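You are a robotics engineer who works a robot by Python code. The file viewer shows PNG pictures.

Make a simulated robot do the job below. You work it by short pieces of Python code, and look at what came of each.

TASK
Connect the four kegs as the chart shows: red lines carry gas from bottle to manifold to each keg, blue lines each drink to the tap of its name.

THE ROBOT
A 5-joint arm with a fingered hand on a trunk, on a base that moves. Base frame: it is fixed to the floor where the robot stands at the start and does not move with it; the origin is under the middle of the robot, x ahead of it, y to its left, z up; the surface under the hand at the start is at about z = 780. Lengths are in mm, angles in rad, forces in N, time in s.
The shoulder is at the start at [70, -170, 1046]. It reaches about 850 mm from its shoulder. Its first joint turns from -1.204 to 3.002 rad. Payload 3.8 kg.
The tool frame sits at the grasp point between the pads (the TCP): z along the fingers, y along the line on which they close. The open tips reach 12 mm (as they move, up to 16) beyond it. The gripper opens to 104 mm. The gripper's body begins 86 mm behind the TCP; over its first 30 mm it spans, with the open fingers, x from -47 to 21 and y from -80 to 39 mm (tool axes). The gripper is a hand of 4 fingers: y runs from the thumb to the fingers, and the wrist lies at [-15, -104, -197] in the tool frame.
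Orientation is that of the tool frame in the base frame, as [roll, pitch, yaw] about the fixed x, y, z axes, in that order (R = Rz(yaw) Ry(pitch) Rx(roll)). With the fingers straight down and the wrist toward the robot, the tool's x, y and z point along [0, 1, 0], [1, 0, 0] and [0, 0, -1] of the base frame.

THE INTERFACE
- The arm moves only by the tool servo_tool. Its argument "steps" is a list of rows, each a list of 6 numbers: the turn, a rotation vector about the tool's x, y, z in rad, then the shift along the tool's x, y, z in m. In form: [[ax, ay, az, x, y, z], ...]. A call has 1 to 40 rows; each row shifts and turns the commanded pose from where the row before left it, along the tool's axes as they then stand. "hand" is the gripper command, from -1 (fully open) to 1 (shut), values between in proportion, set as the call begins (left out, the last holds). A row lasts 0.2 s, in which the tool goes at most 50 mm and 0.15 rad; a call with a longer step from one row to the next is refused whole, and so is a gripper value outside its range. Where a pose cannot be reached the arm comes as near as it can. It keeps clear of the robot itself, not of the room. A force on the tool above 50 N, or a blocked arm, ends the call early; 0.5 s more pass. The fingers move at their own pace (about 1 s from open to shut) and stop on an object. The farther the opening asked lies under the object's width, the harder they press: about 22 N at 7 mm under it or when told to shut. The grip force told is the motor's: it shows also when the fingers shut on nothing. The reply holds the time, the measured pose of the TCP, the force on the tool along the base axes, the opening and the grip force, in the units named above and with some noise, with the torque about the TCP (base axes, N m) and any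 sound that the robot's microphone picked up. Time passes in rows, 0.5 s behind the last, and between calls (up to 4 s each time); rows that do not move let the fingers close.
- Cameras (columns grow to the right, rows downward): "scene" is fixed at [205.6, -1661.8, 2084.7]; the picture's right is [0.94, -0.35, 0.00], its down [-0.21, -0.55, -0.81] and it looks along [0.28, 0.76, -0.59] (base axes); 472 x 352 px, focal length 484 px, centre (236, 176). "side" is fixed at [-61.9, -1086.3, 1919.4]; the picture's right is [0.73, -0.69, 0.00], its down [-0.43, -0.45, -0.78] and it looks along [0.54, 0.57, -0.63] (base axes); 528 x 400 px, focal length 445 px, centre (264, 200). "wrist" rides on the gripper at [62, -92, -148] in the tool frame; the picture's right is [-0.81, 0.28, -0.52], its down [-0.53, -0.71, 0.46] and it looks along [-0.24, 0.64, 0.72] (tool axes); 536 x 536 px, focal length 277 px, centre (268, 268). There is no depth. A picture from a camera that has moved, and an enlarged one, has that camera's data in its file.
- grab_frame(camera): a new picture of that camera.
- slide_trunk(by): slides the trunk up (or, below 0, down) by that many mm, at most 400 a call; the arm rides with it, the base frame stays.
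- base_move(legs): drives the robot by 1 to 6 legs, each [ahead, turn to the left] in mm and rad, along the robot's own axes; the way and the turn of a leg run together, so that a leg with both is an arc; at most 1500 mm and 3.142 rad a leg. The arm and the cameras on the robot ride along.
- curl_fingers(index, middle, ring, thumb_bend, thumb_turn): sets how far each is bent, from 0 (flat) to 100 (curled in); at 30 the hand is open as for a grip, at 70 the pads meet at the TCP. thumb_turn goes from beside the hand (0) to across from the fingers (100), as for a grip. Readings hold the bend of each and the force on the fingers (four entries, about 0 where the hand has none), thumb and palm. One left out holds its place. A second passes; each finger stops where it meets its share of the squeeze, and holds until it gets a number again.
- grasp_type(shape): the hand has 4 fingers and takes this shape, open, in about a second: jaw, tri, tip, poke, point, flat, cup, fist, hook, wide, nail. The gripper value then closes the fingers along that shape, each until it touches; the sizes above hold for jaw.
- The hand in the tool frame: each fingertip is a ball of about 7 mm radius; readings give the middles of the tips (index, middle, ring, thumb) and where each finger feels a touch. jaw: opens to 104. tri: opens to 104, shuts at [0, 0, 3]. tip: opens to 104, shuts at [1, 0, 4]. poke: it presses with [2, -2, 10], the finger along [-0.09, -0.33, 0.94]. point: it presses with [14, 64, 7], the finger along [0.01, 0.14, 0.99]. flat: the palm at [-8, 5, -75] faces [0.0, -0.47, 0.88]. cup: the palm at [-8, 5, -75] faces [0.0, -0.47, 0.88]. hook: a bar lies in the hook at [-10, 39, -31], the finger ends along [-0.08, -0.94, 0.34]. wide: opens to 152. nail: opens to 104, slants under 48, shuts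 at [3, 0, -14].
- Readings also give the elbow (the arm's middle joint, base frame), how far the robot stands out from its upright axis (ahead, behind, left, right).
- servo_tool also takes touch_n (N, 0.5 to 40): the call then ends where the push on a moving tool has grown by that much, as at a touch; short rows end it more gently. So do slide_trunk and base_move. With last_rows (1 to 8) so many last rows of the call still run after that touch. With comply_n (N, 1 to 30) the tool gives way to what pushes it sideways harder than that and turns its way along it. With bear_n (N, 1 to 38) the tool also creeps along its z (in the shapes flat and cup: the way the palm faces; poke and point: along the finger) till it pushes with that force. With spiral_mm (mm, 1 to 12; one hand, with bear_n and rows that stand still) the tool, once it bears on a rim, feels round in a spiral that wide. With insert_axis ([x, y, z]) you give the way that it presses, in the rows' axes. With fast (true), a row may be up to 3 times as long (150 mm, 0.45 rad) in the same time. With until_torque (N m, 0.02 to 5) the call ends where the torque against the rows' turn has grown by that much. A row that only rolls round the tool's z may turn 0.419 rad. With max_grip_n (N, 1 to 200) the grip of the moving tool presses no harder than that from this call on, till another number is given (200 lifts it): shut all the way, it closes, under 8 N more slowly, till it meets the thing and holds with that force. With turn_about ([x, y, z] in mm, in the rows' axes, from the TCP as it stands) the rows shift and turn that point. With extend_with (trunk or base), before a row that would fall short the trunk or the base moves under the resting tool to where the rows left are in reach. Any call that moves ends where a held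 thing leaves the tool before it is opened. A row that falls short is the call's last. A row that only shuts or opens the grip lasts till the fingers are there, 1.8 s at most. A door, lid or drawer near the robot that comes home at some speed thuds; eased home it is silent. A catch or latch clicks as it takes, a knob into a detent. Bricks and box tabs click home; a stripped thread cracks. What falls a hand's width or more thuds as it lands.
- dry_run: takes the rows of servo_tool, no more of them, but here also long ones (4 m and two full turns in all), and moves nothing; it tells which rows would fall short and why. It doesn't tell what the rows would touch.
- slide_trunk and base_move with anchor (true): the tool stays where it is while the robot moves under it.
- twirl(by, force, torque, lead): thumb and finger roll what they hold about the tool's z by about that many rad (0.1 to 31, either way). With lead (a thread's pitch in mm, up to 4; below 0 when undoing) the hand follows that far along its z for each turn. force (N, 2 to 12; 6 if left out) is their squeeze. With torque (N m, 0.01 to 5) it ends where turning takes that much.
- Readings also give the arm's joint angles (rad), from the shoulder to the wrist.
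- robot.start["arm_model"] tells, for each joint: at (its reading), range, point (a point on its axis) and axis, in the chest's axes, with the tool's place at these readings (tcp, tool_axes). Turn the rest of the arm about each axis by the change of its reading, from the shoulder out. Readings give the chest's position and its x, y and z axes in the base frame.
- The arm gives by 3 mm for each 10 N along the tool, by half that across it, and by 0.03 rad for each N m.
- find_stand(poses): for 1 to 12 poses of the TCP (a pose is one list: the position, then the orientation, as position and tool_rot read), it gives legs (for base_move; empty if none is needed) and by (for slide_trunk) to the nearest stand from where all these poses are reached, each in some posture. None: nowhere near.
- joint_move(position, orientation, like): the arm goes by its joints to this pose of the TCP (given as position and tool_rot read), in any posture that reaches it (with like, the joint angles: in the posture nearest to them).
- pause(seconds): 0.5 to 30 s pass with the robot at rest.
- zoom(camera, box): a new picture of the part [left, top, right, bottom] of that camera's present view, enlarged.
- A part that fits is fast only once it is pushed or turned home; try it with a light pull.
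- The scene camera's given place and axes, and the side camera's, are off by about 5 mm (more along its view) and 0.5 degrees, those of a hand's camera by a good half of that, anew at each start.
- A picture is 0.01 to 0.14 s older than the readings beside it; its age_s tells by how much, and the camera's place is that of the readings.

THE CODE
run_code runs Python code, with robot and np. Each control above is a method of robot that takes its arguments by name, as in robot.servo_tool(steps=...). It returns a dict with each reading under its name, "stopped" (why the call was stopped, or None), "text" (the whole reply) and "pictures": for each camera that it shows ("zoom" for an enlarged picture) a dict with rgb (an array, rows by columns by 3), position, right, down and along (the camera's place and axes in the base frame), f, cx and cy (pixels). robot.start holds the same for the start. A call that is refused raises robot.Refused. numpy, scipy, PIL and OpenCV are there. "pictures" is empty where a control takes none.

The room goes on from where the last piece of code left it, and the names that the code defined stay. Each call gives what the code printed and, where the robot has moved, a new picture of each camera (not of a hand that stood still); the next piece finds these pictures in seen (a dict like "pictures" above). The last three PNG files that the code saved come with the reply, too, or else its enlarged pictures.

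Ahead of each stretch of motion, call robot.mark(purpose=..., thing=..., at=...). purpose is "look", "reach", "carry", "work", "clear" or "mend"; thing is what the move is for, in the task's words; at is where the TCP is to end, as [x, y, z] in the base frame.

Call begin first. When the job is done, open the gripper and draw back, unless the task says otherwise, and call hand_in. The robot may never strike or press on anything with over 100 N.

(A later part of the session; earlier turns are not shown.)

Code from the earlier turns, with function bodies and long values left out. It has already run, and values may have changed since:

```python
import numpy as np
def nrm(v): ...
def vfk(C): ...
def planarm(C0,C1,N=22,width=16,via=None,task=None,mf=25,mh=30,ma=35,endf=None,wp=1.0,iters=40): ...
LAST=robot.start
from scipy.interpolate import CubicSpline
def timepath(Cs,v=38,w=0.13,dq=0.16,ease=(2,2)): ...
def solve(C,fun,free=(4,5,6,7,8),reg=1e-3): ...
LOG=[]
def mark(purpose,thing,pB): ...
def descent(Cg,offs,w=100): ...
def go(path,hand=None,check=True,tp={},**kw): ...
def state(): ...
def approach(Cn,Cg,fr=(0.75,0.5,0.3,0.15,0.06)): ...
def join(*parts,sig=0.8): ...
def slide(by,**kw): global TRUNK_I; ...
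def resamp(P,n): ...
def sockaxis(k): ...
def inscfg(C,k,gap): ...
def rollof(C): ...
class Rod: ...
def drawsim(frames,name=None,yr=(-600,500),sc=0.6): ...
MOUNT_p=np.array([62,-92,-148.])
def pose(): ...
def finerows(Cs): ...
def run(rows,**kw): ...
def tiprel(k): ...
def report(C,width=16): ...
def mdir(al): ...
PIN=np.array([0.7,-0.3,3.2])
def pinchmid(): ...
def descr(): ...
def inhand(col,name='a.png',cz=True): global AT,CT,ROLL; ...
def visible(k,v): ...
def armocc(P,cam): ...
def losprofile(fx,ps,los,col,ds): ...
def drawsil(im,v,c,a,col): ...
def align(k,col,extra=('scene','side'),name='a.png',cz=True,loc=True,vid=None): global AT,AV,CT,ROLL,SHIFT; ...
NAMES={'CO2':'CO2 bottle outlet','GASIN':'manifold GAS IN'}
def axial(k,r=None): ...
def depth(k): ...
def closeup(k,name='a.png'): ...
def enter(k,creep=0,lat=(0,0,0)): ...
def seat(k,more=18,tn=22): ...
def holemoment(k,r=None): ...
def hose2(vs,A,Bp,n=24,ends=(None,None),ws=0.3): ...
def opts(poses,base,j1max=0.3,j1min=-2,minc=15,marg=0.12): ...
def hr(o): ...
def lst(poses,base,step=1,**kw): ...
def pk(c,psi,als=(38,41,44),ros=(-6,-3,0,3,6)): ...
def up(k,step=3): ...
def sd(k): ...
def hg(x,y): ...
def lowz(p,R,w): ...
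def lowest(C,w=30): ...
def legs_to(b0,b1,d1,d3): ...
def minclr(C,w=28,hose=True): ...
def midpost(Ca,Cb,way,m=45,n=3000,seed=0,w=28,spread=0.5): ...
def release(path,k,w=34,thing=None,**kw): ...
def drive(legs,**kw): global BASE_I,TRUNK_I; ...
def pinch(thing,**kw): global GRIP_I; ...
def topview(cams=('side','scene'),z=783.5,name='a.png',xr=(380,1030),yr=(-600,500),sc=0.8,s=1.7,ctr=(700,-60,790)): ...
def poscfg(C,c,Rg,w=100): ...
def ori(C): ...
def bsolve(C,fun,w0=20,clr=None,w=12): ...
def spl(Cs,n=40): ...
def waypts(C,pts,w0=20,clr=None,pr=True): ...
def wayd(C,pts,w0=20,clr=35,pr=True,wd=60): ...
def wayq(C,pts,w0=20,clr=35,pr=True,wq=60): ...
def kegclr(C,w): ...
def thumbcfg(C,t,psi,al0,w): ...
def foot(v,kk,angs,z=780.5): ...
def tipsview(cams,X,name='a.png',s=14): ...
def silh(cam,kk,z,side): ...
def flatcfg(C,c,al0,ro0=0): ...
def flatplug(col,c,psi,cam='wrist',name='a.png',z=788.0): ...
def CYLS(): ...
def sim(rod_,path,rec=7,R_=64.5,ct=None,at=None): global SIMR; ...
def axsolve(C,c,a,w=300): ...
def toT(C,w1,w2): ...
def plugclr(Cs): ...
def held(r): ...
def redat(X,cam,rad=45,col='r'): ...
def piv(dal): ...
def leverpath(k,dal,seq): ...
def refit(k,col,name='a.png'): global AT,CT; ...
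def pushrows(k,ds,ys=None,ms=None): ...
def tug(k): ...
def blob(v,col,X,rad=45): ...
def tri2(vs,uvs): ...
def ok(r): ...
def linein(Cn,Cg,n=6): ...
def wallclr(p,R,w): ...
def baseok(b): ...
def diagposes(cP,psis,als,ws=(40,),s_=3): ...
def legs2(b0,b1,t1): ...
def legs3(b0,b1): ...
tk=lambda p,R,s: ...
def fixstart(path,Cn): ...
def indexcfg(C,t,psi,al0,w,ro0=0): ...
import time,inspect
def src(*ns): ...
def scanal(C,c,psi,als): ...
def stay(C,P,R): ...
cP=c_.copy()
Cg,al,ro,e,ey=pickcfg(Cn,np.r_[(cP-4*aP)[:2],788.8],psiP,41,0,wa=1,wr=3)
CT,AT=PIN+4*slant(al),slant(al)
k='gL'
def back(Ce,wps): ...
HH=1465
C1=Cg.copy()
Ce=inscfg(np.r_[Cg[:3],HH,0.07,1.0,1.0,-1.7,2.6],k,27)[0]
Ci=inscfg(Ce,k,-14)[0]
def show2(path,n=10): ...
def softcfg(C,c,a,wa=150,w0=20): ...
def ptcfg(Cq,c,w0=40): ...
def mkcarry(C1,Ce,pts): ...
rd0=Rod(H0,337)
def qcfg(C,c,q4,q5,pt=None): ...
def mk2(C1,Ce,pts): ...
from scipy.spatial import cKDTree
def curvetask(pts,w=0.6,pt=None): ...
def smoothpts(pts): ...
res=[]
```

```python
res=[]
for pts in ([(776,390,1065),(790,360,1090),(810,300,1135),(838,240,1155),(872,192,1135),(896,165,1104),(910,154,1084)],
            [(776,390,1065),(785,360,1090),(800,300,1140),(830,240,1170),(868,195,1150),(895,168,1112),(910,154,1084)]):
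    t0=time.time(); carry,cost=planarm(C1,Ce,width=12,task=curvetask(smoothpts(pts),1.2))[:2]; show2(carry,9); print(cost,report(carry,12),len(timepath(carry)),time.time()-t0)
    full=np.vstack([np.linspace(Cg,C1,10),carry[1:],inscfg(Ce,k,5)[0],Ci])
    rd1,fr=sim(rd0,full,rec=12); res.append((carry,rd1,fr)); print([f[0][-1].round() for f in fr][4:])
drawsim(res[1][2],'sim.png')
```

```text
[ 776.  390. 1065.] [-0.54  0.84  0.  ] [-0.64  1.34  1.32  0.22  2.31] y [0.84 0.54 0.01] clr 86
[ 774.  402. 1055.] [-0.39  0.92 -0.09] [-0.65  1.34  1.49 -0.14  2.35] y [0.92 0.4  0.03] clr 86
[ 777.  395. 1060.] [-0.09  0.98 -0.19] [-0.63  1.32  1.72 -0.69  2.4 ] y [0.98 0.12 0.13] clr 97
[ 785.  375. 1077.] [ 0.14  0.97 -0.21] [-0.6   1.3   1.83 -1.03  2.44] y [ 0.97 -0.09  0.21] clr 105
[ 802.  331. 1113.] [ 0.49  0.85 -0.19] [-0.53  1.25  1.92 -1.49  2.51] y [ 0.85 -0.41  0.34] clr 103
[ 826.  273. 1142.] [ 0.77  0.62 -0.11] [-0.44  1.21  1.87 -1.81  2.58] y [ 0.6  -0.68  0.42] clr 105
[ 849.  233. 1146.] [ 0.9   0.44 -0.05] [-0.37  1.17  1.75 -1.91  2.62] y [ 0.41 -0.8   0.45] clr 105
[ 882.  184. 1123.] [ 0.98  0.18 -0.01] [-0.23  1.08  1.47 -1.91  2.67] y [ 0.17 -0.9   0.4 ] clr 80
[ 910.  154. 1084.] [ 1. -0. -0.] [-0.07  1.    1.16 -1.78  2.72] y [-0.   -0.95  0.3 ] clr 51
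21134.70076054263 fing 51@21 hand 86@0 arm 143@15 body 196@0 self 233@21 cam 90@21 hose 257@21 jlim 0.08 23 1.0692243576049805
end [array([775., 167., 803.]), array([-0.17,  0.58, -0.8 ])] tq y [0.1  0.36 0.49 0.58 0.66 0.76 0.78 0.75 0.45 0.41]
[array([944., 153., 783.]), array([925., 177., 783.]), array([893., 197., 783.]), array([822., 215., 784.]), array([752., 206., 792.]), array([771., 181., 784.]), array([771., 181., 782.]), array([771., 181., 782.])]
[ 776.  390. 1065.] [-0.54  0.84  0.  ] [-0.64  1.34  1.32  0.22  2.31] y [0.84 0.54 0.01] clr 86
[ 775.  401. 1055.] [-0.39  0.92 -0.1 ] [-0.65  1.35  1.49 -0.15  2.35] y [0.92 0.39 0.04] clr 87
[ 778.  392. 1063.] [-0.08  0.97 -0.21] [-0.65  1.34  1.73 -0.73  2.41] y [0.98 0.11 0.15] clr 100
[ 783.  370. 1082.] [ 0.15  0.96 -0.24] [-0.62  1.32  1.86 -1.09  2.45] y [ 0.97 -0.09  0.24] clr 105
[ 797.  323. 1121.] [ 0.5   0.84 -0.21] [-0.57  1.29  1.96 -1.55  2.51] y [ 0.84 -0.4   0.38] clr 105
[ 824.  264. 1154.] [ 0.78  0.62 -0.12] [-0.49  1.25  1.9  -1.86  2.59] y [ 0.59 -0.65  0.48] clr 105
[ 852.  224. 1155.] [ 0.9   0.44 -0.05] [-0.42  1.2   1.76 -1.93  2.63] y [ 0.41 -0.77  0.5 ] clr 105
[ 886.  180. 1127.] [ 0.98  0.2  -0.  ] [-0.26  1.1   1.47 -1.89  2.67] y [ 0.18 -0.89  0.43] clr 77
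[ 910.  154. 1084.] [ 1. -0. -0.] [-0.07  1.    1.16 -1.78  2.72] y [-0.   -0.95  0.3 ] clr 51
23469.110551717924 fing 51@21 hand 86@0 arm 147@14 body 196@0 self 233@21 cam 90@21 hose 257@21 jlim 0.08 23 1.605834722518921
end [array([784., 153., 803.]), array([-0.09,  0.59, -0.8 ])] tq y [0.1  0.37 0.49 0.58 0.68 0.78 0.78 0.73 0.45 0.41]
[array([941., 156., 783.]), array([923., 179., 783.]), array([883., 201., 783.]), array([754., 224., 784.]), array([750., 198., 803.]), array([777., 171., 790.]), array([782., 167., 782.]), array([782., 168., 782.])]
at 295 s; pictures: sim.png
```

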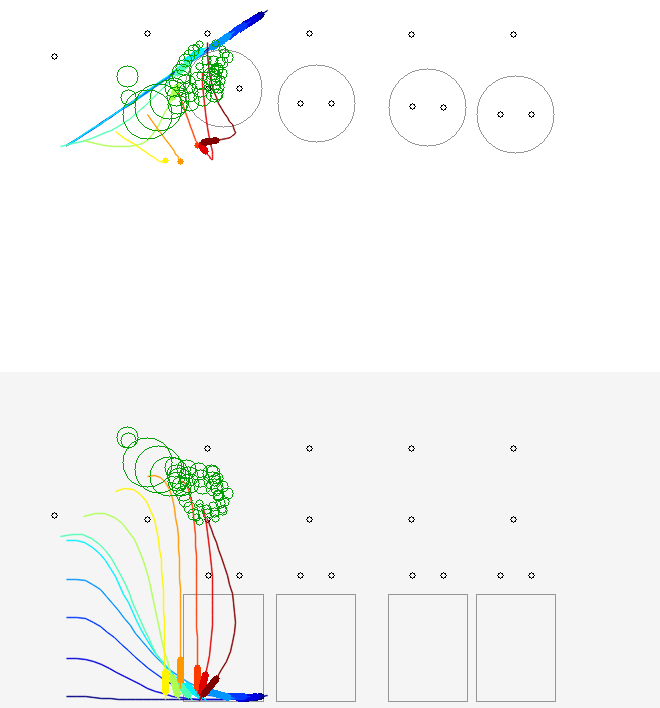

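```python
carry0=res[1][0]
Cn=state(); path=approach(Cn,Cg,fr=(0.7,0.4,0.15)); path=join(path,sig=0.3); print(report(path,28))
mark('reach','the Lager gas line\'s plug',vfk(Cg)[0][0])
r=go(path,tp=dict(v=12,w=0.06),touch_n=4)
p,R=pose(); print((p+R@PIN).round(1),ori(state()),'rel',(p+R@PIN-cP).round(1))
if r is not None and abs((p+R@PIN)[2]-788.8)<1.3 and abs((p+R@PIN-cP)@R[:,1])<2.5:
    r=pinch(''); inhand('r')
```

```text
fing 0@7 hand 41@5 arm 23@4 body 196@0 self 265@7 cam 90@0 hose 212@7 jlim 0.37
t 297.3 stop stopped in row 5: the force on the tool changed by as much as was asked; the commanded pose now lies on the row's line, as far along as the tool got | p [780.1 385.3 793.3] F [-0.5  0.2  0.7] T [-0.03, 0.03, -0.01] w 30.3 gf 0.0 | base [126.4 118.8] 75.74 h 1186.1 q [-0.646  1.353  1.307  0.236  2.328] | model err [-1.3 -0.2  1.8] [ 0.001  0.    -0.   ]
    {'touch': [None, None, None, [-4.7, -25.1, 12.1]], "joints allow a turn about the tool's z of": [0.349, 0.0], 'stopped in row 5': "the force on the tool changed by as much as was asked; the commanded pose now lies on the row's line, as far along as the tool got"}
   rows 5 miss [0.2 0.3 2.5] [-0.05  0.44  0.28] dq [-3.043 -0.006  0.015 -0.008  0.017  0.017]
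[779.3 387.3 791.8] psi 123 al 40 ro -0 rel [ 3.2 -3.1  3.8]
at 297 s; pictures: scene, wrist, side
```

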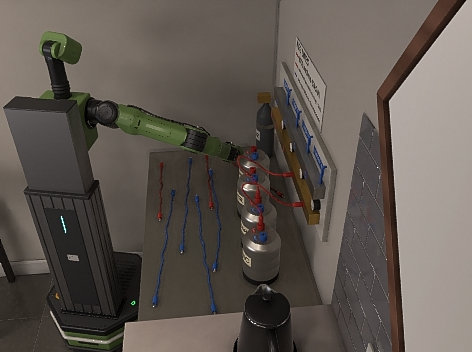

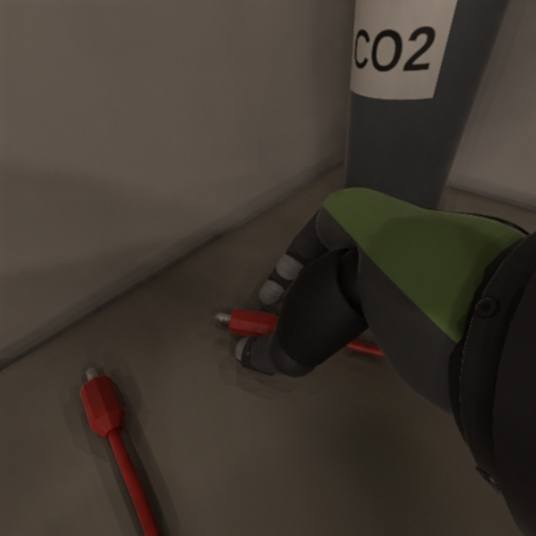

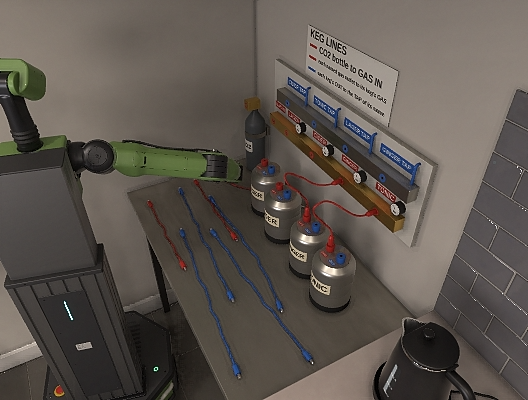

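```python
print({k_:v for k_,v in LAST.items() if k_ not in ('text','pictures')})
p,R=pose(); tips=np.array(LAST['fingertips'] if 'fingertips' in LAST else LAST.get('tips')); print((p+tips@R.T).round(1))
c2,a2=flatplug('r',cP,122,'wrist',name='a.png')
```

```text
{'stopped': "stopped in row 5: the force on the tool changed by as much as was asked; the commanded pose now lies on the row's line, as far along as the tool got", 'time_s': 297.3, 'position': [852.1, 176.1, 793.3], 'tool_rot': [3.139, -0.707, 1.895], 'ft_force': [-0.4, 0.3, 0.7], 'ft_torque': [-0.03, 0.03, -0.01], 'grip_width': 30.3, 'gripper_force': 0.0, 'shape': 'tip', 'bend': [59.0, 93.0, 95.0, 59.0, 100.0], 'finger forces': [0.0, 0.0, 0.0, 0.0, 0.5, 0.0], 'fingertips': [[0.0, 21.4, 3.9], [-9.1, -4.2, -47.0], [-25.1, -7.3, -55.3], [0.1, -22.6, 3.2]], 'touch': [None, None, None, [-4.7, -25.1, 12.1]], 'joint angles': [-0.646, 1.353, 0.0, 1.307, 0.0, 0.236, 2.328], 'elbow': [614.7, -115.3, 1111.6], "joints allow a turn about the tool's z of": [0.349, 0.0], 'trunk travel left (down, up)': [-639.0, 301.0], 'robot x, y, heading': [152.3, 81.8, 1.065], 'stands out': [451.0, 272.0, 309.0, 659.0], 'chest position': [152.3, 83.1, 1186.1], 'chest axes': [[0.4828, 0.8757, 0.0002], [-0.8757, 0.4828, 0.0001], [0.0, -0.0002, 1.0]], 'stopped in row 5': "the force on the tool changed by as much as was asked; the commanded pose now lies on the row's line, as far along as the tool got"}
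[[797.6 399.  790.9]
 [797.9 351.6 823.6]
 [804.9 335.2 819.6]
 [760.9 374.7 791.4]]
flat plug [775.7 390.8 788. ] heading 122.4 raw [775.3 389.8 789.6] [-0.53  0.85 -0.01]
at 297 s; pictures: a.png
```

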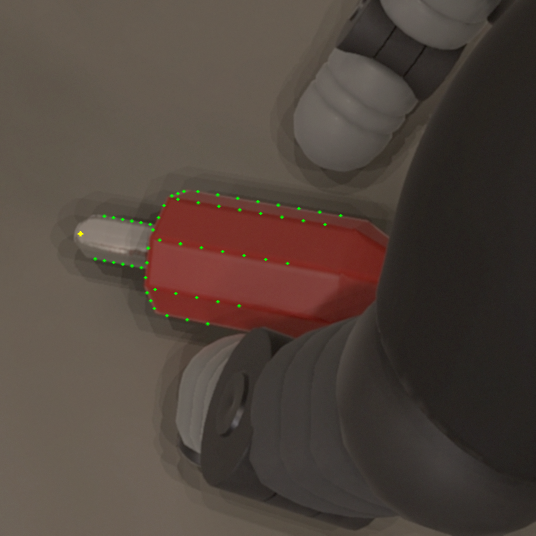

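```python
Cn=state(); Cd=descent(Cn,[np.array([-0.5,-0.3,-1.2]),np.array([-0.8,-0.5,-2.3])])
rows=finerows(np.vstack([Cn,Cd]))+[[0.]*6]
r=run(rows,hand=1.0); GRIP_I=len(LOG)-1
p,R=pose(); print((p+R@PIN).round(1)); inhand('r'); print('below axis',(PIN-CT)@mdir(np.degrees(np.arctan2(AT[2],AT[0]))),'back',(CT-PIN)@AT)
```

```text
t 298.4 stop None | p [781.8 385.2 792.5] F [-0.6 -1.6  3.1] T [-0.02, 0.05, -0.02] w 9.5 gf 15.0 | base [126.  118.6] 75.74 h 1186.1 q [-0.646  1.349  1.306  0.237  2.325] | model err [1.3 1.  2.4] [ 0.002 -0.002  0.001]
    {'touch': [[0.6, 6.7, 5.3], None, None, [-2.0, -14.0, 8.8]], "joints allow a turn about the tool's z of": [0.349, 0.0]}
[779.5 386.5 790.6]
in hand [ 3.4 -0.3  7.8] slant 40.1 yaw 0.3 roll 0 score 0.95 pinch mid -2.2
below axis -1.8104425247848699 back 5.022638359550319
at 298 s; pictures: scene, wrist, side, a.png
```

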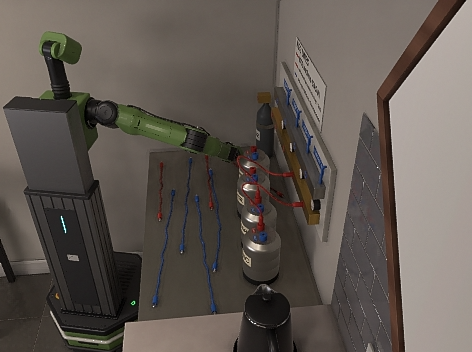

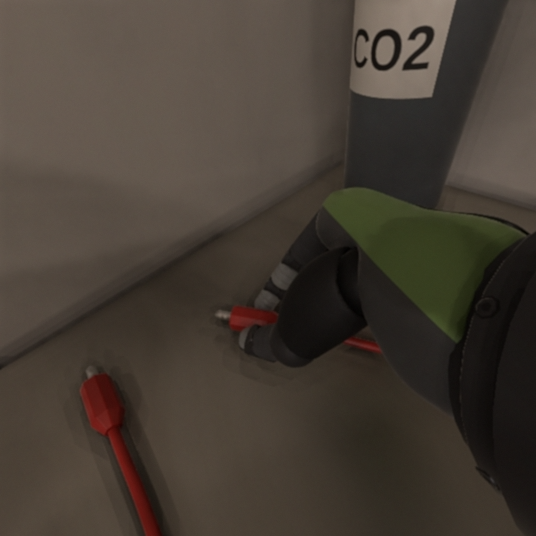

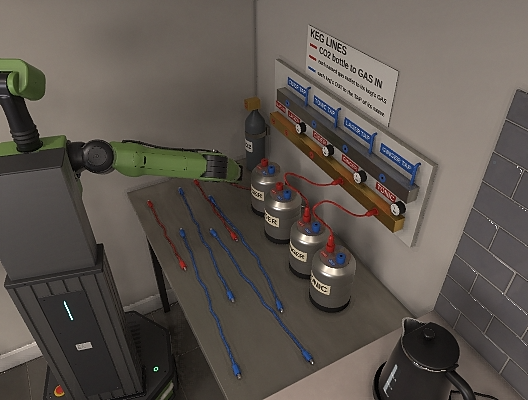

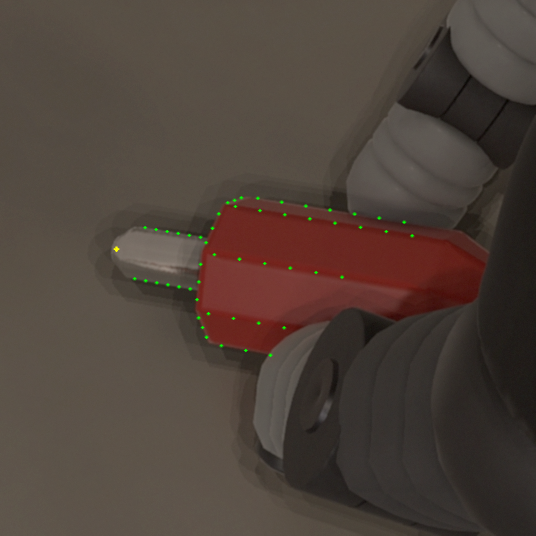

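```python
Cn=state(); Cd=descent(Cn,[np.array([0,0,z]) for z in (3,7)])
mark('carry','the Lager gas line\'s plug to the LAGER gas outlet',vfk(Ce)[0][0])
r=run(finerows(np.vstack([Cn,Cd]))); print(r['fingertips'],r['finger forces'])
inhand('r'); los=nrm(CT-MOUNT_p); ct=CT+los*(pinchmid()+0.3-CT[1])/los[1]; al=np.degrees(np.arctan2(AT[2],AT[0])); print(ct.round(1),'pinch below axis',(PIN-ct)@mdir(al),'back',(ct-PIN)@AT)
```

```text
t 299.3 stop None | p [780.4 385.5 797.4] F [ 0.7 -0.2  0.3] T [-0.01, -0.04, 0.01] w 13.5 gf 9.2 | base [126.6 119. ] 75.74 h 1186.1 q [-0.663  1.381  1.297  0.272  2.353] | model err [-0.6  0.   0.6] [-0.002  0.001  0.001]
    {'touch': [[0.9, 6.8, 3.1], None, None, [0.9, -9.9, 2.7]], "joints allow a turn about the tool's z of": [0.175, 0.0]}
[[1.2, 12.4, 4.0], [-9.3, -2.7, -55.2], [-24.4, -6.3, -62.8], [1.0, -14.1, 2.7]] [9.1, 0.0, 0.0, 0.0, 9.0, 0.0]
in hand [ 3.4 -0.3  6.6] slant 42.8 yaw -0.8 roll 3 score 0.94 pinch mid -1.7
[ 4.1 -1.4  4.7] pinch below axis 1.164900861368859 back 3.538966265150806
at 299 s; pictures: scene, wrist, side, a.png
```

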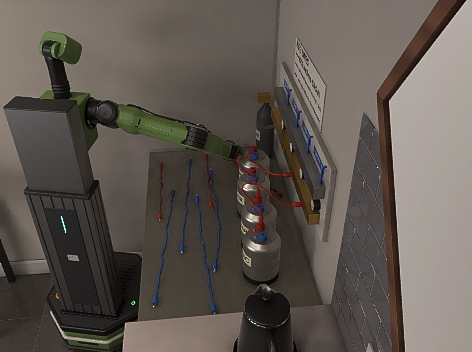

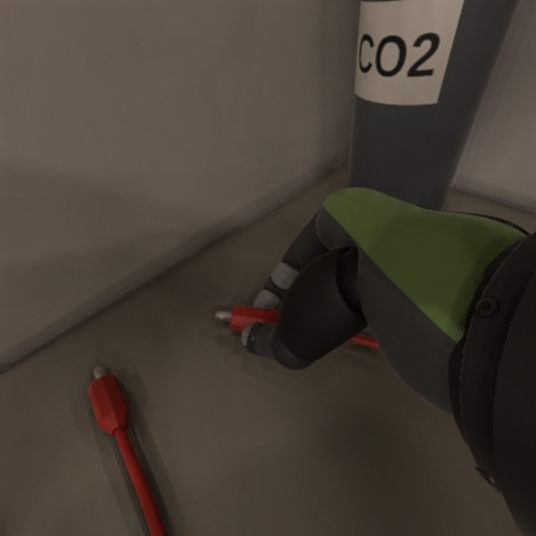

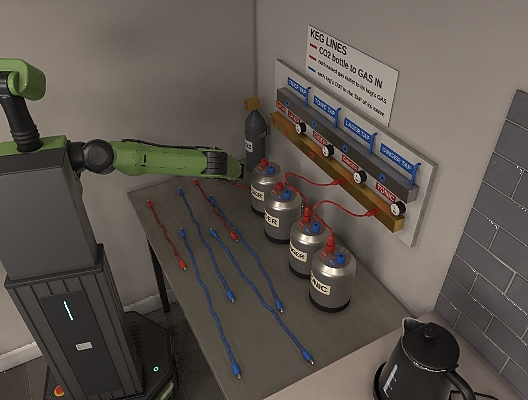

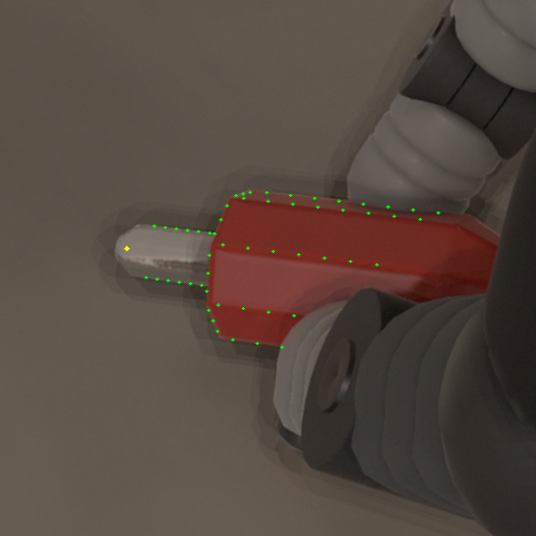

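```python
prev=None
for i,r_ in enumerate(LOG):
    s=(round(r_['grip_width']/1.5),round(r_['gripper_force']/2.5))
    if s!=prev: print(i,r_['time_s'],'z %.0f'%r_['position'][2],'w',r_['grip_width'],'gf',r_['gripper_force'],'Fz',r_['ft_force'][2],r_.get('fingertips')[0] if 'fingertips' in r_ else '',r_.get('fingertips')[3] if 'fingertips' in r_ else '')
    prev=s
```

```text
0 3.2 z 1317 w 104.2 gf 0.0 Fz 0.6 [-0.7, 58.1, 2.6] [-0.4, -59.9, 2.0]
2 11.1 z 853 w 33.2 gf 0.0 Fz -0.5 [0.1, 24.0, 3.7] [-1.4, -24.5, 3.4]
3 14.3 z 795 w 25.7 gf 0.1 Fz 0.8 [0.0, 19.0, 4.1] [0.1, -21.5, 2.5]
5 17.0 z 794 w 11.2 gf 9.8 Fz 0.3 [1.2, 12.2, 4.0] [0.0, -12.7, 2.7]
6 19.9 z 982 w 11.6 gf 10.0 Fz -0.7 [1.2, 12.2, 4.0] [0.0, -12.7, 2.7]
10 51.4 z 792 w 10.8 gf 16.5 Fz 2.5 [1.1, 10.8, 3.7] [2.0, -11.0, 1.6]
11 56.3 z 1086 w 10.9 gf 9.5 Fz -0.5 [1.1, 10.8, 3.7] [2.0, -11.0, 1.6]
12 58.0 z 1087 w 9.1 gf 9.7 Fz -0.3 [1.4, 9.9, 4.4] [-0.2, -12.6, 2.6]
13 61.0 z 1087 w 8.1 gf 21.7 Fz 1.6 [1.2, 9.5, 3.3] [-0.9, -9.9, 1.9]
15 64.2 z 1087 w 8.4 gf 22.3 Fz -0.4 [1.4, 10.0, 4.4] [1.0, -10.4, 2.6]
17 67.7 z 1086 w 36.8 gf 0.0 Fz 0.0 [-0.1, 25.3, 4.3] [0.2, -25.5, 2.4]
19 76.6 z 815 w 29.2 gf 0.1 Fz -0.3 [-0.2, 22.2, 4.0] [-0.2, -23.4, 2.9]
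20 78.1 z 815 w 11.6 gf 22.1 Fz 0.7 [1.1, 12.9, 3.2] [0.3, -10.2, 2.3]
23 92.6 z 1004 w 11.0 gf 22.0 Fz 15.0 [3.0, 11.5, 2.9] [-7.3, -5.4, -0.1]
25 95.7 z 1006 w 28.4 gf 0.0 Fz -1.1 [-0.2, 22.9, 4.6] [-0.6, -21.8, 3.1]
27 99.0 z 1017 w 13.7 gf 22.3 Fz -0.2 [0.9, 13.0, 3.7] [-0.1, -12.4, 2.1]
28 100.8 z 1011 w 10.8 gf 22.1 Fz 19.2 [0.9, 13.0, 3.7] [-7.0, -11.4, 2.1]
31 104.5 z 1007 w 25.0 gf 0.1 Fz 0.2 [0.2, 19.0, 3.4] [-0.8, -19.3, 2.8]
33 107.0 z 1017 w 10.8 gf 22.7 Fz 0.0 [0.8, 12.5, 4.0] [0.2, -13.0, 2.6]
34 108.5 z 1016 w 7.6 gf 22.1 Fz 12.0 [1.5, 12.1, 5.2] [-0.3, -11.7, 1.8]
37 116.4 z 1295 w 33.9 gf 0.1 Fz -0.4 [0.1, 24.2, 4.1] [-0.5, -25.2, 2.7]
40 131.1 z 829 w 30.6 gf 0.1 Fz -1.1 [0.3, 21.8, 3.9] [0.4, -22.1, 3.3]
41 133.5 z 793 w 29.0 gf 0.0 Fz 5.8 [1.0, 20.9, 4.1] [0.4, -22.1, 3.3]
42 135.0 z 794 w 11.7 gf 14.6 Fz 2.8 [1.2, 9.9, 3.9] [-1.7, -14.6, 1.9]
43 139.3 z 997 w 11.7 gf 9.7 Fz -0.1 [1.2, 9.9, 3.9] [0.7, -15.4, 3.1]
45 147.2 z 1390 w 0.2 gf 4.3 Fz -0.5 [1.4, 5.9, 4.3] [-0.3, -9.3, 2.7]
46 151.2 z 893 w 25.5 gf 0.0 Fz 0.7 [-0.1, 20.1, 3.6] [-0.3, -22.1, 2.2]
50 158.0 z 793 w 8.3 gf 22.4 Fz 0.2 [1.4, 5.1, 2.7] [-0.8, -10.3, 2.1]
51 159.4 z 790 w 0.0 gf 21.6 Fz -0.5 [3.0, 3.6, 4.3] [-0.1, -6.2, 2.1]
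52 163.3 z 792 w 23.1 gf 0.0 Fz 2.1 [0.7, 17.7, 4.3] [1.8, -15.1, 2.1]
53 164.5 z 808 w 23.6 gf 0.0 Fz -0.7 [0.7, 17.7, 4.3] [0.4, -19.0, 3.7]
54 166.6 z 792 w 28.4 gf 0.0 Fz -1.0 [0.2, 20.2, 4.1] [-0.9, -21.1, 3.2]
55 168.3 z 792 w 0.0 gf 3.9 Fz 0.0 [1.6, 9.6, 4.5] [0.2, -6.9, 2.8]
57 176.2 z 883 w 28.2 gf 0.1 Fz 0.1 [0.1, 20.9, 4.2] [-0.4, -22.9, 2.5]
60 180.4 z 792 w 13.0 gf 7.9 Fz 0.2 [0.8, 11.2, 3.7] [-1.0, -14.7, 3.2]
61 188.7 z 791 w 7.0 gf 6.5 Fz 4.1 [0.8, 8.5, 3.9] [1.1, -12.0, 2.4]
62 196.9 z 791 w 19.2 gf 2.7 Fz 2.9 [0.9, 12.7, 3.2] [1.9, -14.8, 1.9]
63 200.0 z 791 w 27.5 gf 0.2 Fz 5.2 [-0.3, 17.9, 4.3] [1.2, -21.8, 1.9]
64 200.7 z 792 w 10.5 gf 11.6 Fz 12.2 [0.9, 13.4, 5.1] [1.4, -17.4, 5.0]
65 202.0 z 792 w 9.2 gf 10.0 Fz 0.0 [1.5, 12.1, 4.7] [2.7, -14.3, 2.5]
69 217.2 z 1086 w 8.1 gf 10.3 Fz 1.2 [2.1, 12.2, 5.8] [1.1, -12.5, 2.9]
71 222.0 z 1087 w 7.5 gf 21.9 Fz -0.9 [0.2, 10.4, 3.8] [-0.3, -10.0, 3.2]
72 223.4 z 1088 w 6.7 gf 21.9 Fz -1.2 [0.2, 10.4, 3.8] [0.4, -11.0, 2.9]
74 228.2 z 1087 w 6.7 gf 21.0 Fz -2.2 [0.6, 10.1, 3.7] [3.7, -9.8, 2.0]
75 236.8 z 1036 w 35.4 gf 0.0 Fz 1.0 [0.4, 23.6, 4.6] [0.4, -26.0, 2.3]
78 242.6 z 822 w 15.8 gf 22.7 Fz -0.2 [0.6, 12.4, 3.0] [1.1, -13.0, 1.6]
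79 246.8 z 1044 w 10.5 gf 22.3 Fz -0.7 [0.8, 11.8, 4.2] [-0.8, -11.7, 2.3]
83 267.1 z 947 w 41.6 gf 0.1 Fz -0.1 [0.4, 27.1, 3.4] [0.5, -28.9, 3.7]
86 280.0 z 835 w 49.0 gf 0.1 Fz 0.3 [-0.5, 32.0, 4.2] [-0.2, -32.5, 3.6]
89 286.1 z 792 w 28.9 gf 0.0 Fz 1.2 [-0.2, 22.4, 3.6] [-0.3, -23.8, 3.0]
90 287.1 z 793 w 8.3 gf 7.0 Fz 0.4 [0.7, 11.8, 4.5] [0.4, -14.4, 3.6]
92 295.3 z 812 w 27.3 gf 0.0 Fz 0.3 [0.6, 22.2, 4.8] [-0.2, -23.0, 2.9]
93 297.3 z 793 w 30.3 gf 0.0 Fz 0.7 [0.0, 21.4, 3.9] [0.1, -22.6, 3.2]
94 298.4 z 792 w 9.5 gf 15.0 Fz 3.1 [1.5, 12.9, 5.3] [1.1, -14.5, 3.5]
95 299.3 z 797 w 13.5 gf 9.2 Fz 0.3 [1.2, 12.4, 4.0] [1.0, -14.1, 2.7]
at 299 s; pictures: none, as the robot has not moved
```

```python
r=run([[0.]*6],hand=1.0); print(r['fingertips'],r['finger forces'])
if r['gripper_force']<15:
    r=run([[0.]*6],hand=0.93,max_grip_n=21); print(r['fingertips'],r['finger forces'])
inhand('r'); los=nrm(CT-MOUNT_p); ct=CT+los*(pinchmid()+0.3-CT[1])/los[1]; al=np.degrees(np.arctan2(AT[2],AT[0])); print(ct.round(1),'pinch below axis',(PIN-ct)@mdir(al),'back',(ct-PIN)@AT)
```

```text
t 299.8 stop None | p [780.4 385.5 797.3] F [ 0.1  0.3 -0.2] T [0.02, 0.04, -0.01] w 13.0 gf 9.9 | base [126.7 119. ] 75.74 h 1186.1 q [-0.663  1.381  1.297  0.272  2.353] | model err [-0.7  0.   0.5] [-0.002  0.001  0.001]
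    {'mean force': [0.21, -0.2, -0.12], 'touch': [[1.0, 6.7, 3.6], None, None, [1.5, -9.0, 2.6]], "joints allow a turn about the tool's z of": [0.175, 0.0]}
[[1.7, 10.8, 4.0], [-8.8, -2.8, -58.6], [-24.7, -4.8, -65.8], [0.4, -13.9, 2.8]] [8.3, 0.0, 0.0, 0.0, 8.3, 0.0]
t 300.4 stop None | p [780.4 385.6 797.3] F [-0.2  0.6  0.4] T [0.01, -0.03, -0.03] w 12.9 gf 9.3 | base [126.7 119. ] 75.74 h 1186.1 q [-0.663  1.381  1.299  0.272  2.353] | model err [ 0.1 -0.3  0.4] [-0.002 -0.    -0.   ]
    {'mean force': [-0.01, -0.47, 0.05], 'touch': [[2.0, 6.8, 3.6], None, None, [2.0, -7.9, 2.4]], "joints allow a turn about the tool's z of": [0.175, 0.0]}
[[1.7, 11.9, 3.8], [-7.8, -2.3, -59.0], [-25.3, -4.0, -65.9], [0.4, -13.9, 2.8]] [7.9, 0.0, 0.0, 0.1, 8.0, 0.0]
in hand [ 3.9 -0.3  6.9] slant 41.6 yaw -0.6 roll 2 score 0.93 pinch mid -1.1
[ 4.2 -0.8  6. ] pinch below axis 0.1925299306127949 back 4.465608789226943
at 300 s; pictures: scene, wrist, side, a.png
```

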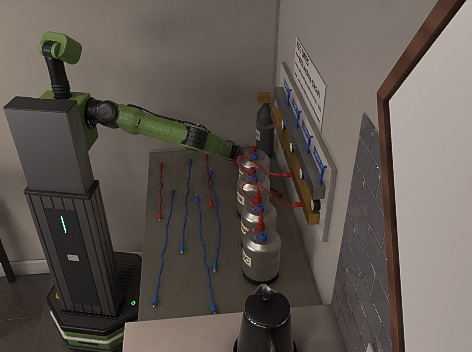

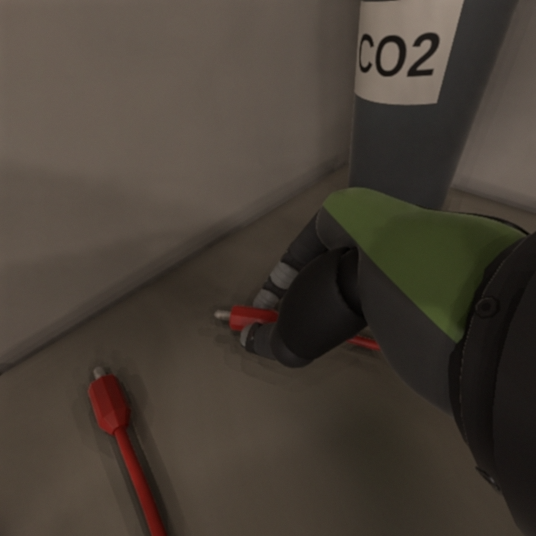

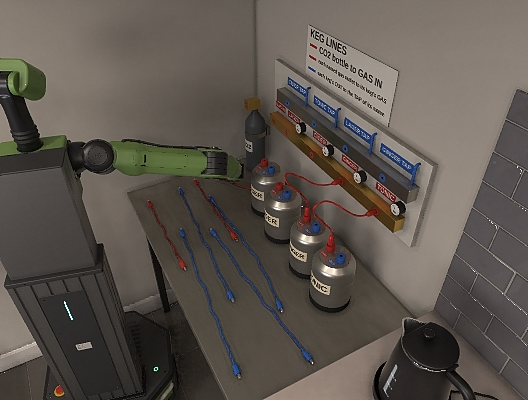

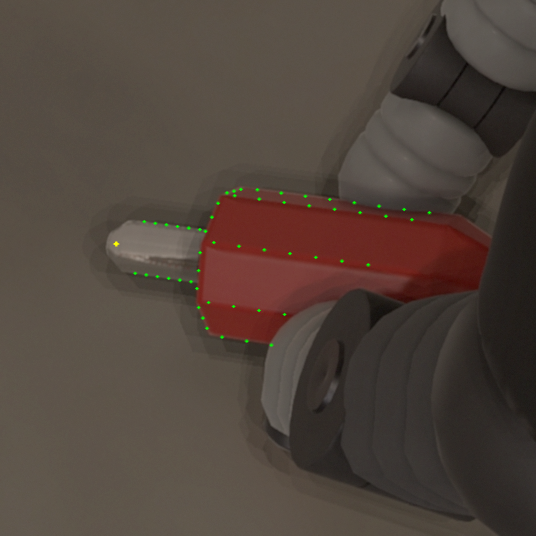

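```python
CT0,AT0=ct.copy(),AT.copy(); Cn=state()
for dal in (0,-6,-12,-18,-24):
    CT,AT=CT0,AT0; CT,AT=piv(dal)
    Ce_=inscfg(Ce,k,24)[0]; Ci_=inscfg(Ce_,k,-14)[0]; print(descr(),Ce_[4:].round(2),Ci_[4:].round(2),'%.0f %.0f'%(rollof(Ce_),rollof(Ci_)),report(Ci_,12))
CT,AT=CT0,AT0; CT,AT=piv(-8); Ce2=Ce.copy(); Ce2[:3]=Cn[:3]; Ce2=inscfg(Ce2,k,24)[0]
C1=Cn.copy(); C1[3]=HH
pts=[tuple(vfk(C1)[0][0]),(785,360,1092),(800,300,1140),(830,240,1170),(868,195,1150),(897,168,1112),tuple(vfk(Ce2)[0][0])]
carry=planarm(C1,Ce2,width=12,task=curvetask(smoothpts(pts),1.2))[0]; show2(carry,9); print(report(carry,12),len(timepath(carry,v=45,dq=0.145)))
```

```text
in hand [ 4.2 -0.8  6. ] slant 41.6 yaw -0.6 [-0.07  1.    1.15 -1.76  2.75] [ 0.05  1.01  0.96 -1.6   2.71] -17 -12 fing 11@0 hand 62@0 arm 121@0 body 196@0 self 234@0 cam 90@0 hose 260@0 jlim 0.30
in hand [ 4.4 -0.8  5.6] slant 35.6 yaw -0.6 [ 0.02  0.99  1.08 -1.79  2.62] [ 0.14  1.    0.88 -1.61  2.57] -19 -13 fing 11@0 hand 53@0 arm 108@0 body 196@0 self 234@0 cam 90@0 hose 262@0 jlim 0.39
in hand [ 4.7 -0.8  5.2] slant 29.6 yaw -0.6 [ 0.11  0.99  0.99 -1.8   2.5 ] [ 0.25  1.    0.77 -1.61  2.45] -19 -13 fing 11@0 hand 43@0 arm 94@0 body 196@0 self 235@0 cam 90@0 hose 264@0 jlim 0.39
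in hand [ 4.9 -0.8  4.8] slant 23.6 yaw -0.6 [ 0.2   0.98  0.88 -1.81  2.39] [ 0.37  1.    0.64 -1.6   2.33] -19 -12 fing 11@0 hand 34@0 arm 80@0 body 196@0 self 236@0 cam 90@0 hose 264@0 jlim 0.41
in hand [ 5.  -0.8  4.4] slant 17.6 yaw -0.6 [ 0.31  0.98  0.76 -1.79  2.28] [ 0.52  1.01  0.47 -1.55  2.21] -18 -9 fing 11@0 hand 25@0 arm 65@0 body 196@0 self 240@0 cam 90@0 hose 263@0 jlim 0.44
[ 775.  391. 1075.] [-0.57  0.81  0.12] [-0.66  1.38  1.3   0.27  2.35] y [ 0.82  0.57 -0.02] clr 82
[ 778.  405. 1063.] [-0.44  0.9  -0.  ] [-0.67  1.38  1.48 -0.12  2.35] y [0.9  0.43 0.05] clr 83
[ 780.  395. 1068.] [-0.16  0.97 -0.16] [-0.65  1.36  1.73 -0.73  2.33] y [0.96 0.18 0.19] clr 96
[ 785.  370. 1086.] [ 0.06  0.97 -0.22] [-0.62  1.34  1.86 -1.1   2.33] y [ 0.96 -0.    0.3 ] clr 105
[ 798.  318. 1125.] [ 0.41  0.88 -0.25] [-0.55  1.3   1.95 -1.58  2.33] y [ 0.85 -0.28  0.45] clr 100
[ 830.  256. 1155.] [ 0.72  0.67 -0.19] [-0.46  1.25  1.87 -1.88  2.37] y [ 0.63 -0.54  0.56] clr 105
[ 859.  216. 1152.] [ 0.86  0.5  -0.13] [-0.37  1.19  1.7  -1.93  2.4 ] y [ 0.47 -0.68  0.57] clr 97
[ 891.  176. 1123.] [ 0.97  0.24 -0.05] [-0.18  1.08  1.39 -1.9   2.48] y [ 0.22 -0.85  0.48] clr 71
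[ 913.  154. 1084.] [ 1. -0.  0.] [ 0.05  0.99  1.05 -1.79  2.58] y [-0.01 -0.95  0.32] clr 49
fing 49@21 hand 82@0 arm 143@21 body 196@0 self 232@21 cam 90@21 hose 260@21 jlim 0.08 26
at 300 s; pictures: none, as the robot has not moved
```

```python
mark('carry','the Lager gas line\'s plug to the LAGER gas outlet',vfk(carry[-1])[0][0])
r=slide(HH-state()[3])
if r['grip_width']>5:
    path=fixstart(carry,state()); r=go(path,tp=dict(v=45,w=0.14,dq=0.145),max_grip_n=200)
    if held(r):
        ps=align(k,'r',vid='gL0')
```

```text
t 304.1 stop None | p [ 780.8  385.6 1073.4] F [ 0.4 -0.2  1.1] T [0.01, 0.0, 0.0] w 12.9 gf 9.4 | base [126.4 118.4] 75.74 h 1463.3 q [-0.665  1.381  1.297  0.274  2.361] | model err [ 0.5  1.2 -0.3] [ 0.001 -0.     0.001]
    {'touch': [[1.1, 6.5, 4.1], None, None, [3.2, -8.2, 3.6]]}
t 310.3 stop None | p [ 906.3  153.4 1083.2] F [ 0.6 -1.4 -0.4] T [-0.03, 0.0, -0.03] w 13.6 gf 9.6 | base [126.1 118.2] 75.74 h 1463.4 q [ 0.045  0.988  1.04  -1.789  2.58 ] | model err [1.4 1.9 1.4] [ 0.003 -0.001 -0.   ]
    {'touch': [[0.8, 7.0, 2.4], None, None, [0.7, -8.9, 1.6]], "joints allow a turn about the tool's z of": [0.0, 0.0]}
   rows 24 miss [ 0.2 -0.4 -0.7] [ 0.17  0.08 -0.23] dq [ 0.291 -0.    -0.003 -0.006  0.003  0.002]
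holes ['GASIN', 'gL', 'gC', 'tC', 'kLg'] tool shift [-0.2 -1.   1.2] rot [-0.0016  0.0015  0.002 ] res 1.2
hole: wrist [-0.1  0.2 -0.2] 1.26 | wrist only tip [-24.6  -1.9   4.1] score 0.91 | depth by 65 points: +1.0 profile 9 16 15 13 11 11 27 52 36 17 11 12 17
in hand [4.9 0.1 6.5] slant 21.2 yaw 3.1 mid -0.9 | tip - hole [-24.4  -2.6   3.5] axis [0.975 0.002 0.222]
at 311 s; pictures: scene, wrist, side, a.png
```

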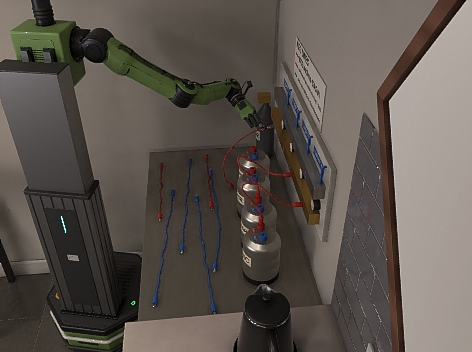

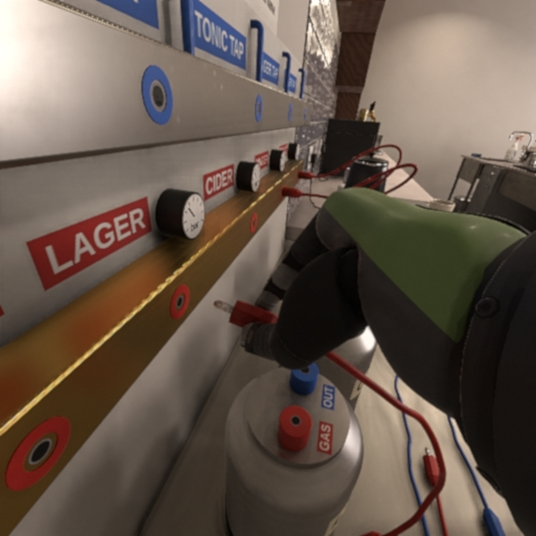

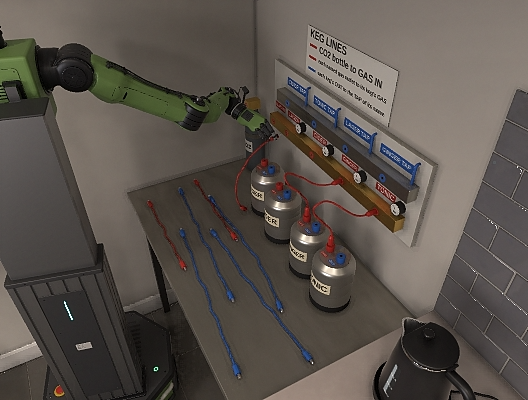

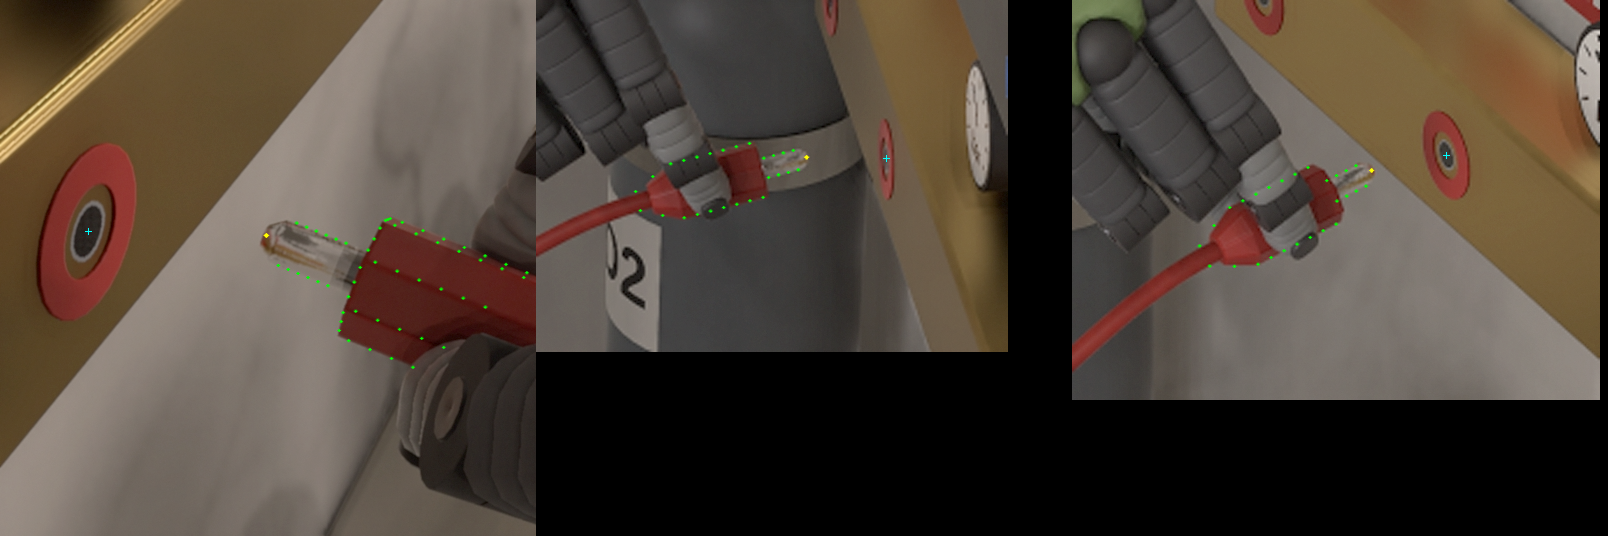

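```python
def slantnow(): return float(np.degrees(np.arctan2(AT[2],AT[0])))
def tohole(k,col,al=34,g1=2.5):
    refit(k,col,name='a0.png'); g=-depth(k); n=max(2,int(np.ceil((g-g1)/6))); z=np.zeros(3)
    path=leverpath(k,al-slantnow(),[(x,0,z) for x in np.linspace(g,g1,n+1)[1:]])
    mark('work','press the plug into the '+NAMES[k],vfk(path[-1])[0][0]+(14+g1)*sockaxis(k))
    r=run(finerows(path)); refit(k,col,name='a1.png'); return r
def lever(k,col,al=34):
    global CT,AT
    dal=al-slantnow(); z=np.zeros(3)
    seq=[(1.5,0,z),(0,0,z),(-1.5,0,z),(-2.5,0.15,z),(-3,0.4,z),(-3.5,0.7,z),(-4.5,1,z),(-6,1,z),(-7.5,1,z)] if dal>3 else [(g,0,z) for g in (1.5,0,-1.5,-3,-4.5,-6,-7.5)]
    if dal<=3: dal=0
    r=run(finerows(leverpath(k,dal,seq)),touch_n=7)
    if not r['stopped']: CT,AT=piv(dal)
    refit(k,col,name='a2.png'); print('depth %.1f'%depth(k),holemoment(k)); return r
r=tohole(k,'r')
e=tiprel(k)[0]; print(e)
if held(r) and np.hypot(e[1],e[2])<3: r=lever(k,'r')
```

```text
in hand [4.9 0.2 6.7] slant 21.3 yaw 3.0 score 0.90 tip - hole [-24.2  -2.8   3.4] axis [0.976 0.003 0.219]
t 312.4 stop None | p [ 927.1  155.3 1079.9] F [-0.4  0.4 -0.2] T [-0.03, -0.02, -0.02] w 13.8 gf 9.5 | base [126.2 118.2] 75.74 h 1463.4 q [ 0.056  1.002  0.988 -1.67   2.538] | model err [ 0.   1.2 -0.2] [-0.     0.002 -0.001]
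    {'touch': [[1.2, 7.6, 2.8], None, None, [0.5, -9.3, 2.1]], "joints allow a turn about the tool's z of": [0.0, 0.0]}
in hand [4.9 0.3 6.7] slant 21.3 yaw 2.8 score 0.93 tip - hole [-2.6  2.   0.7] axis [0.974 0.073 0.215]
[-2.6  2.   0.7]
t 315.1 stop None | p [ 936.3  154.3 1087.8] F [-5.  -1.4 -0.6] T [0.0, 0.04, -0.03] w 11.8 gf 22.3 | base [125.4 118.4] 75.73 h 1464.1 q [ 0.106  1.009  0.937 -1.653  2.506] | model err [ 1.6 -0.6  0.7] [ 0.    -0.001  0.002]
    {'touch': [[0.9, 8.2, 4.5], None, None, [0.1, -8.0, 2.1]], "joints allow a turn about the tool's z of": [0.175, 0.0]}
in hand [2.6 0.2 6.6] slant 37.7 yaw 1.4 score 0.91 tip - hole [ 4.7 -0.2 -1.5] axis [ 0.997 -0.001 -0.075]
depth 4.7 push 5.0 side(y) 0.9 side(m) 1.0 | moment about m -19 about y 9
at 315 s; pictures: scene, wrist, side, a0.png, a1.png, a2.png
```

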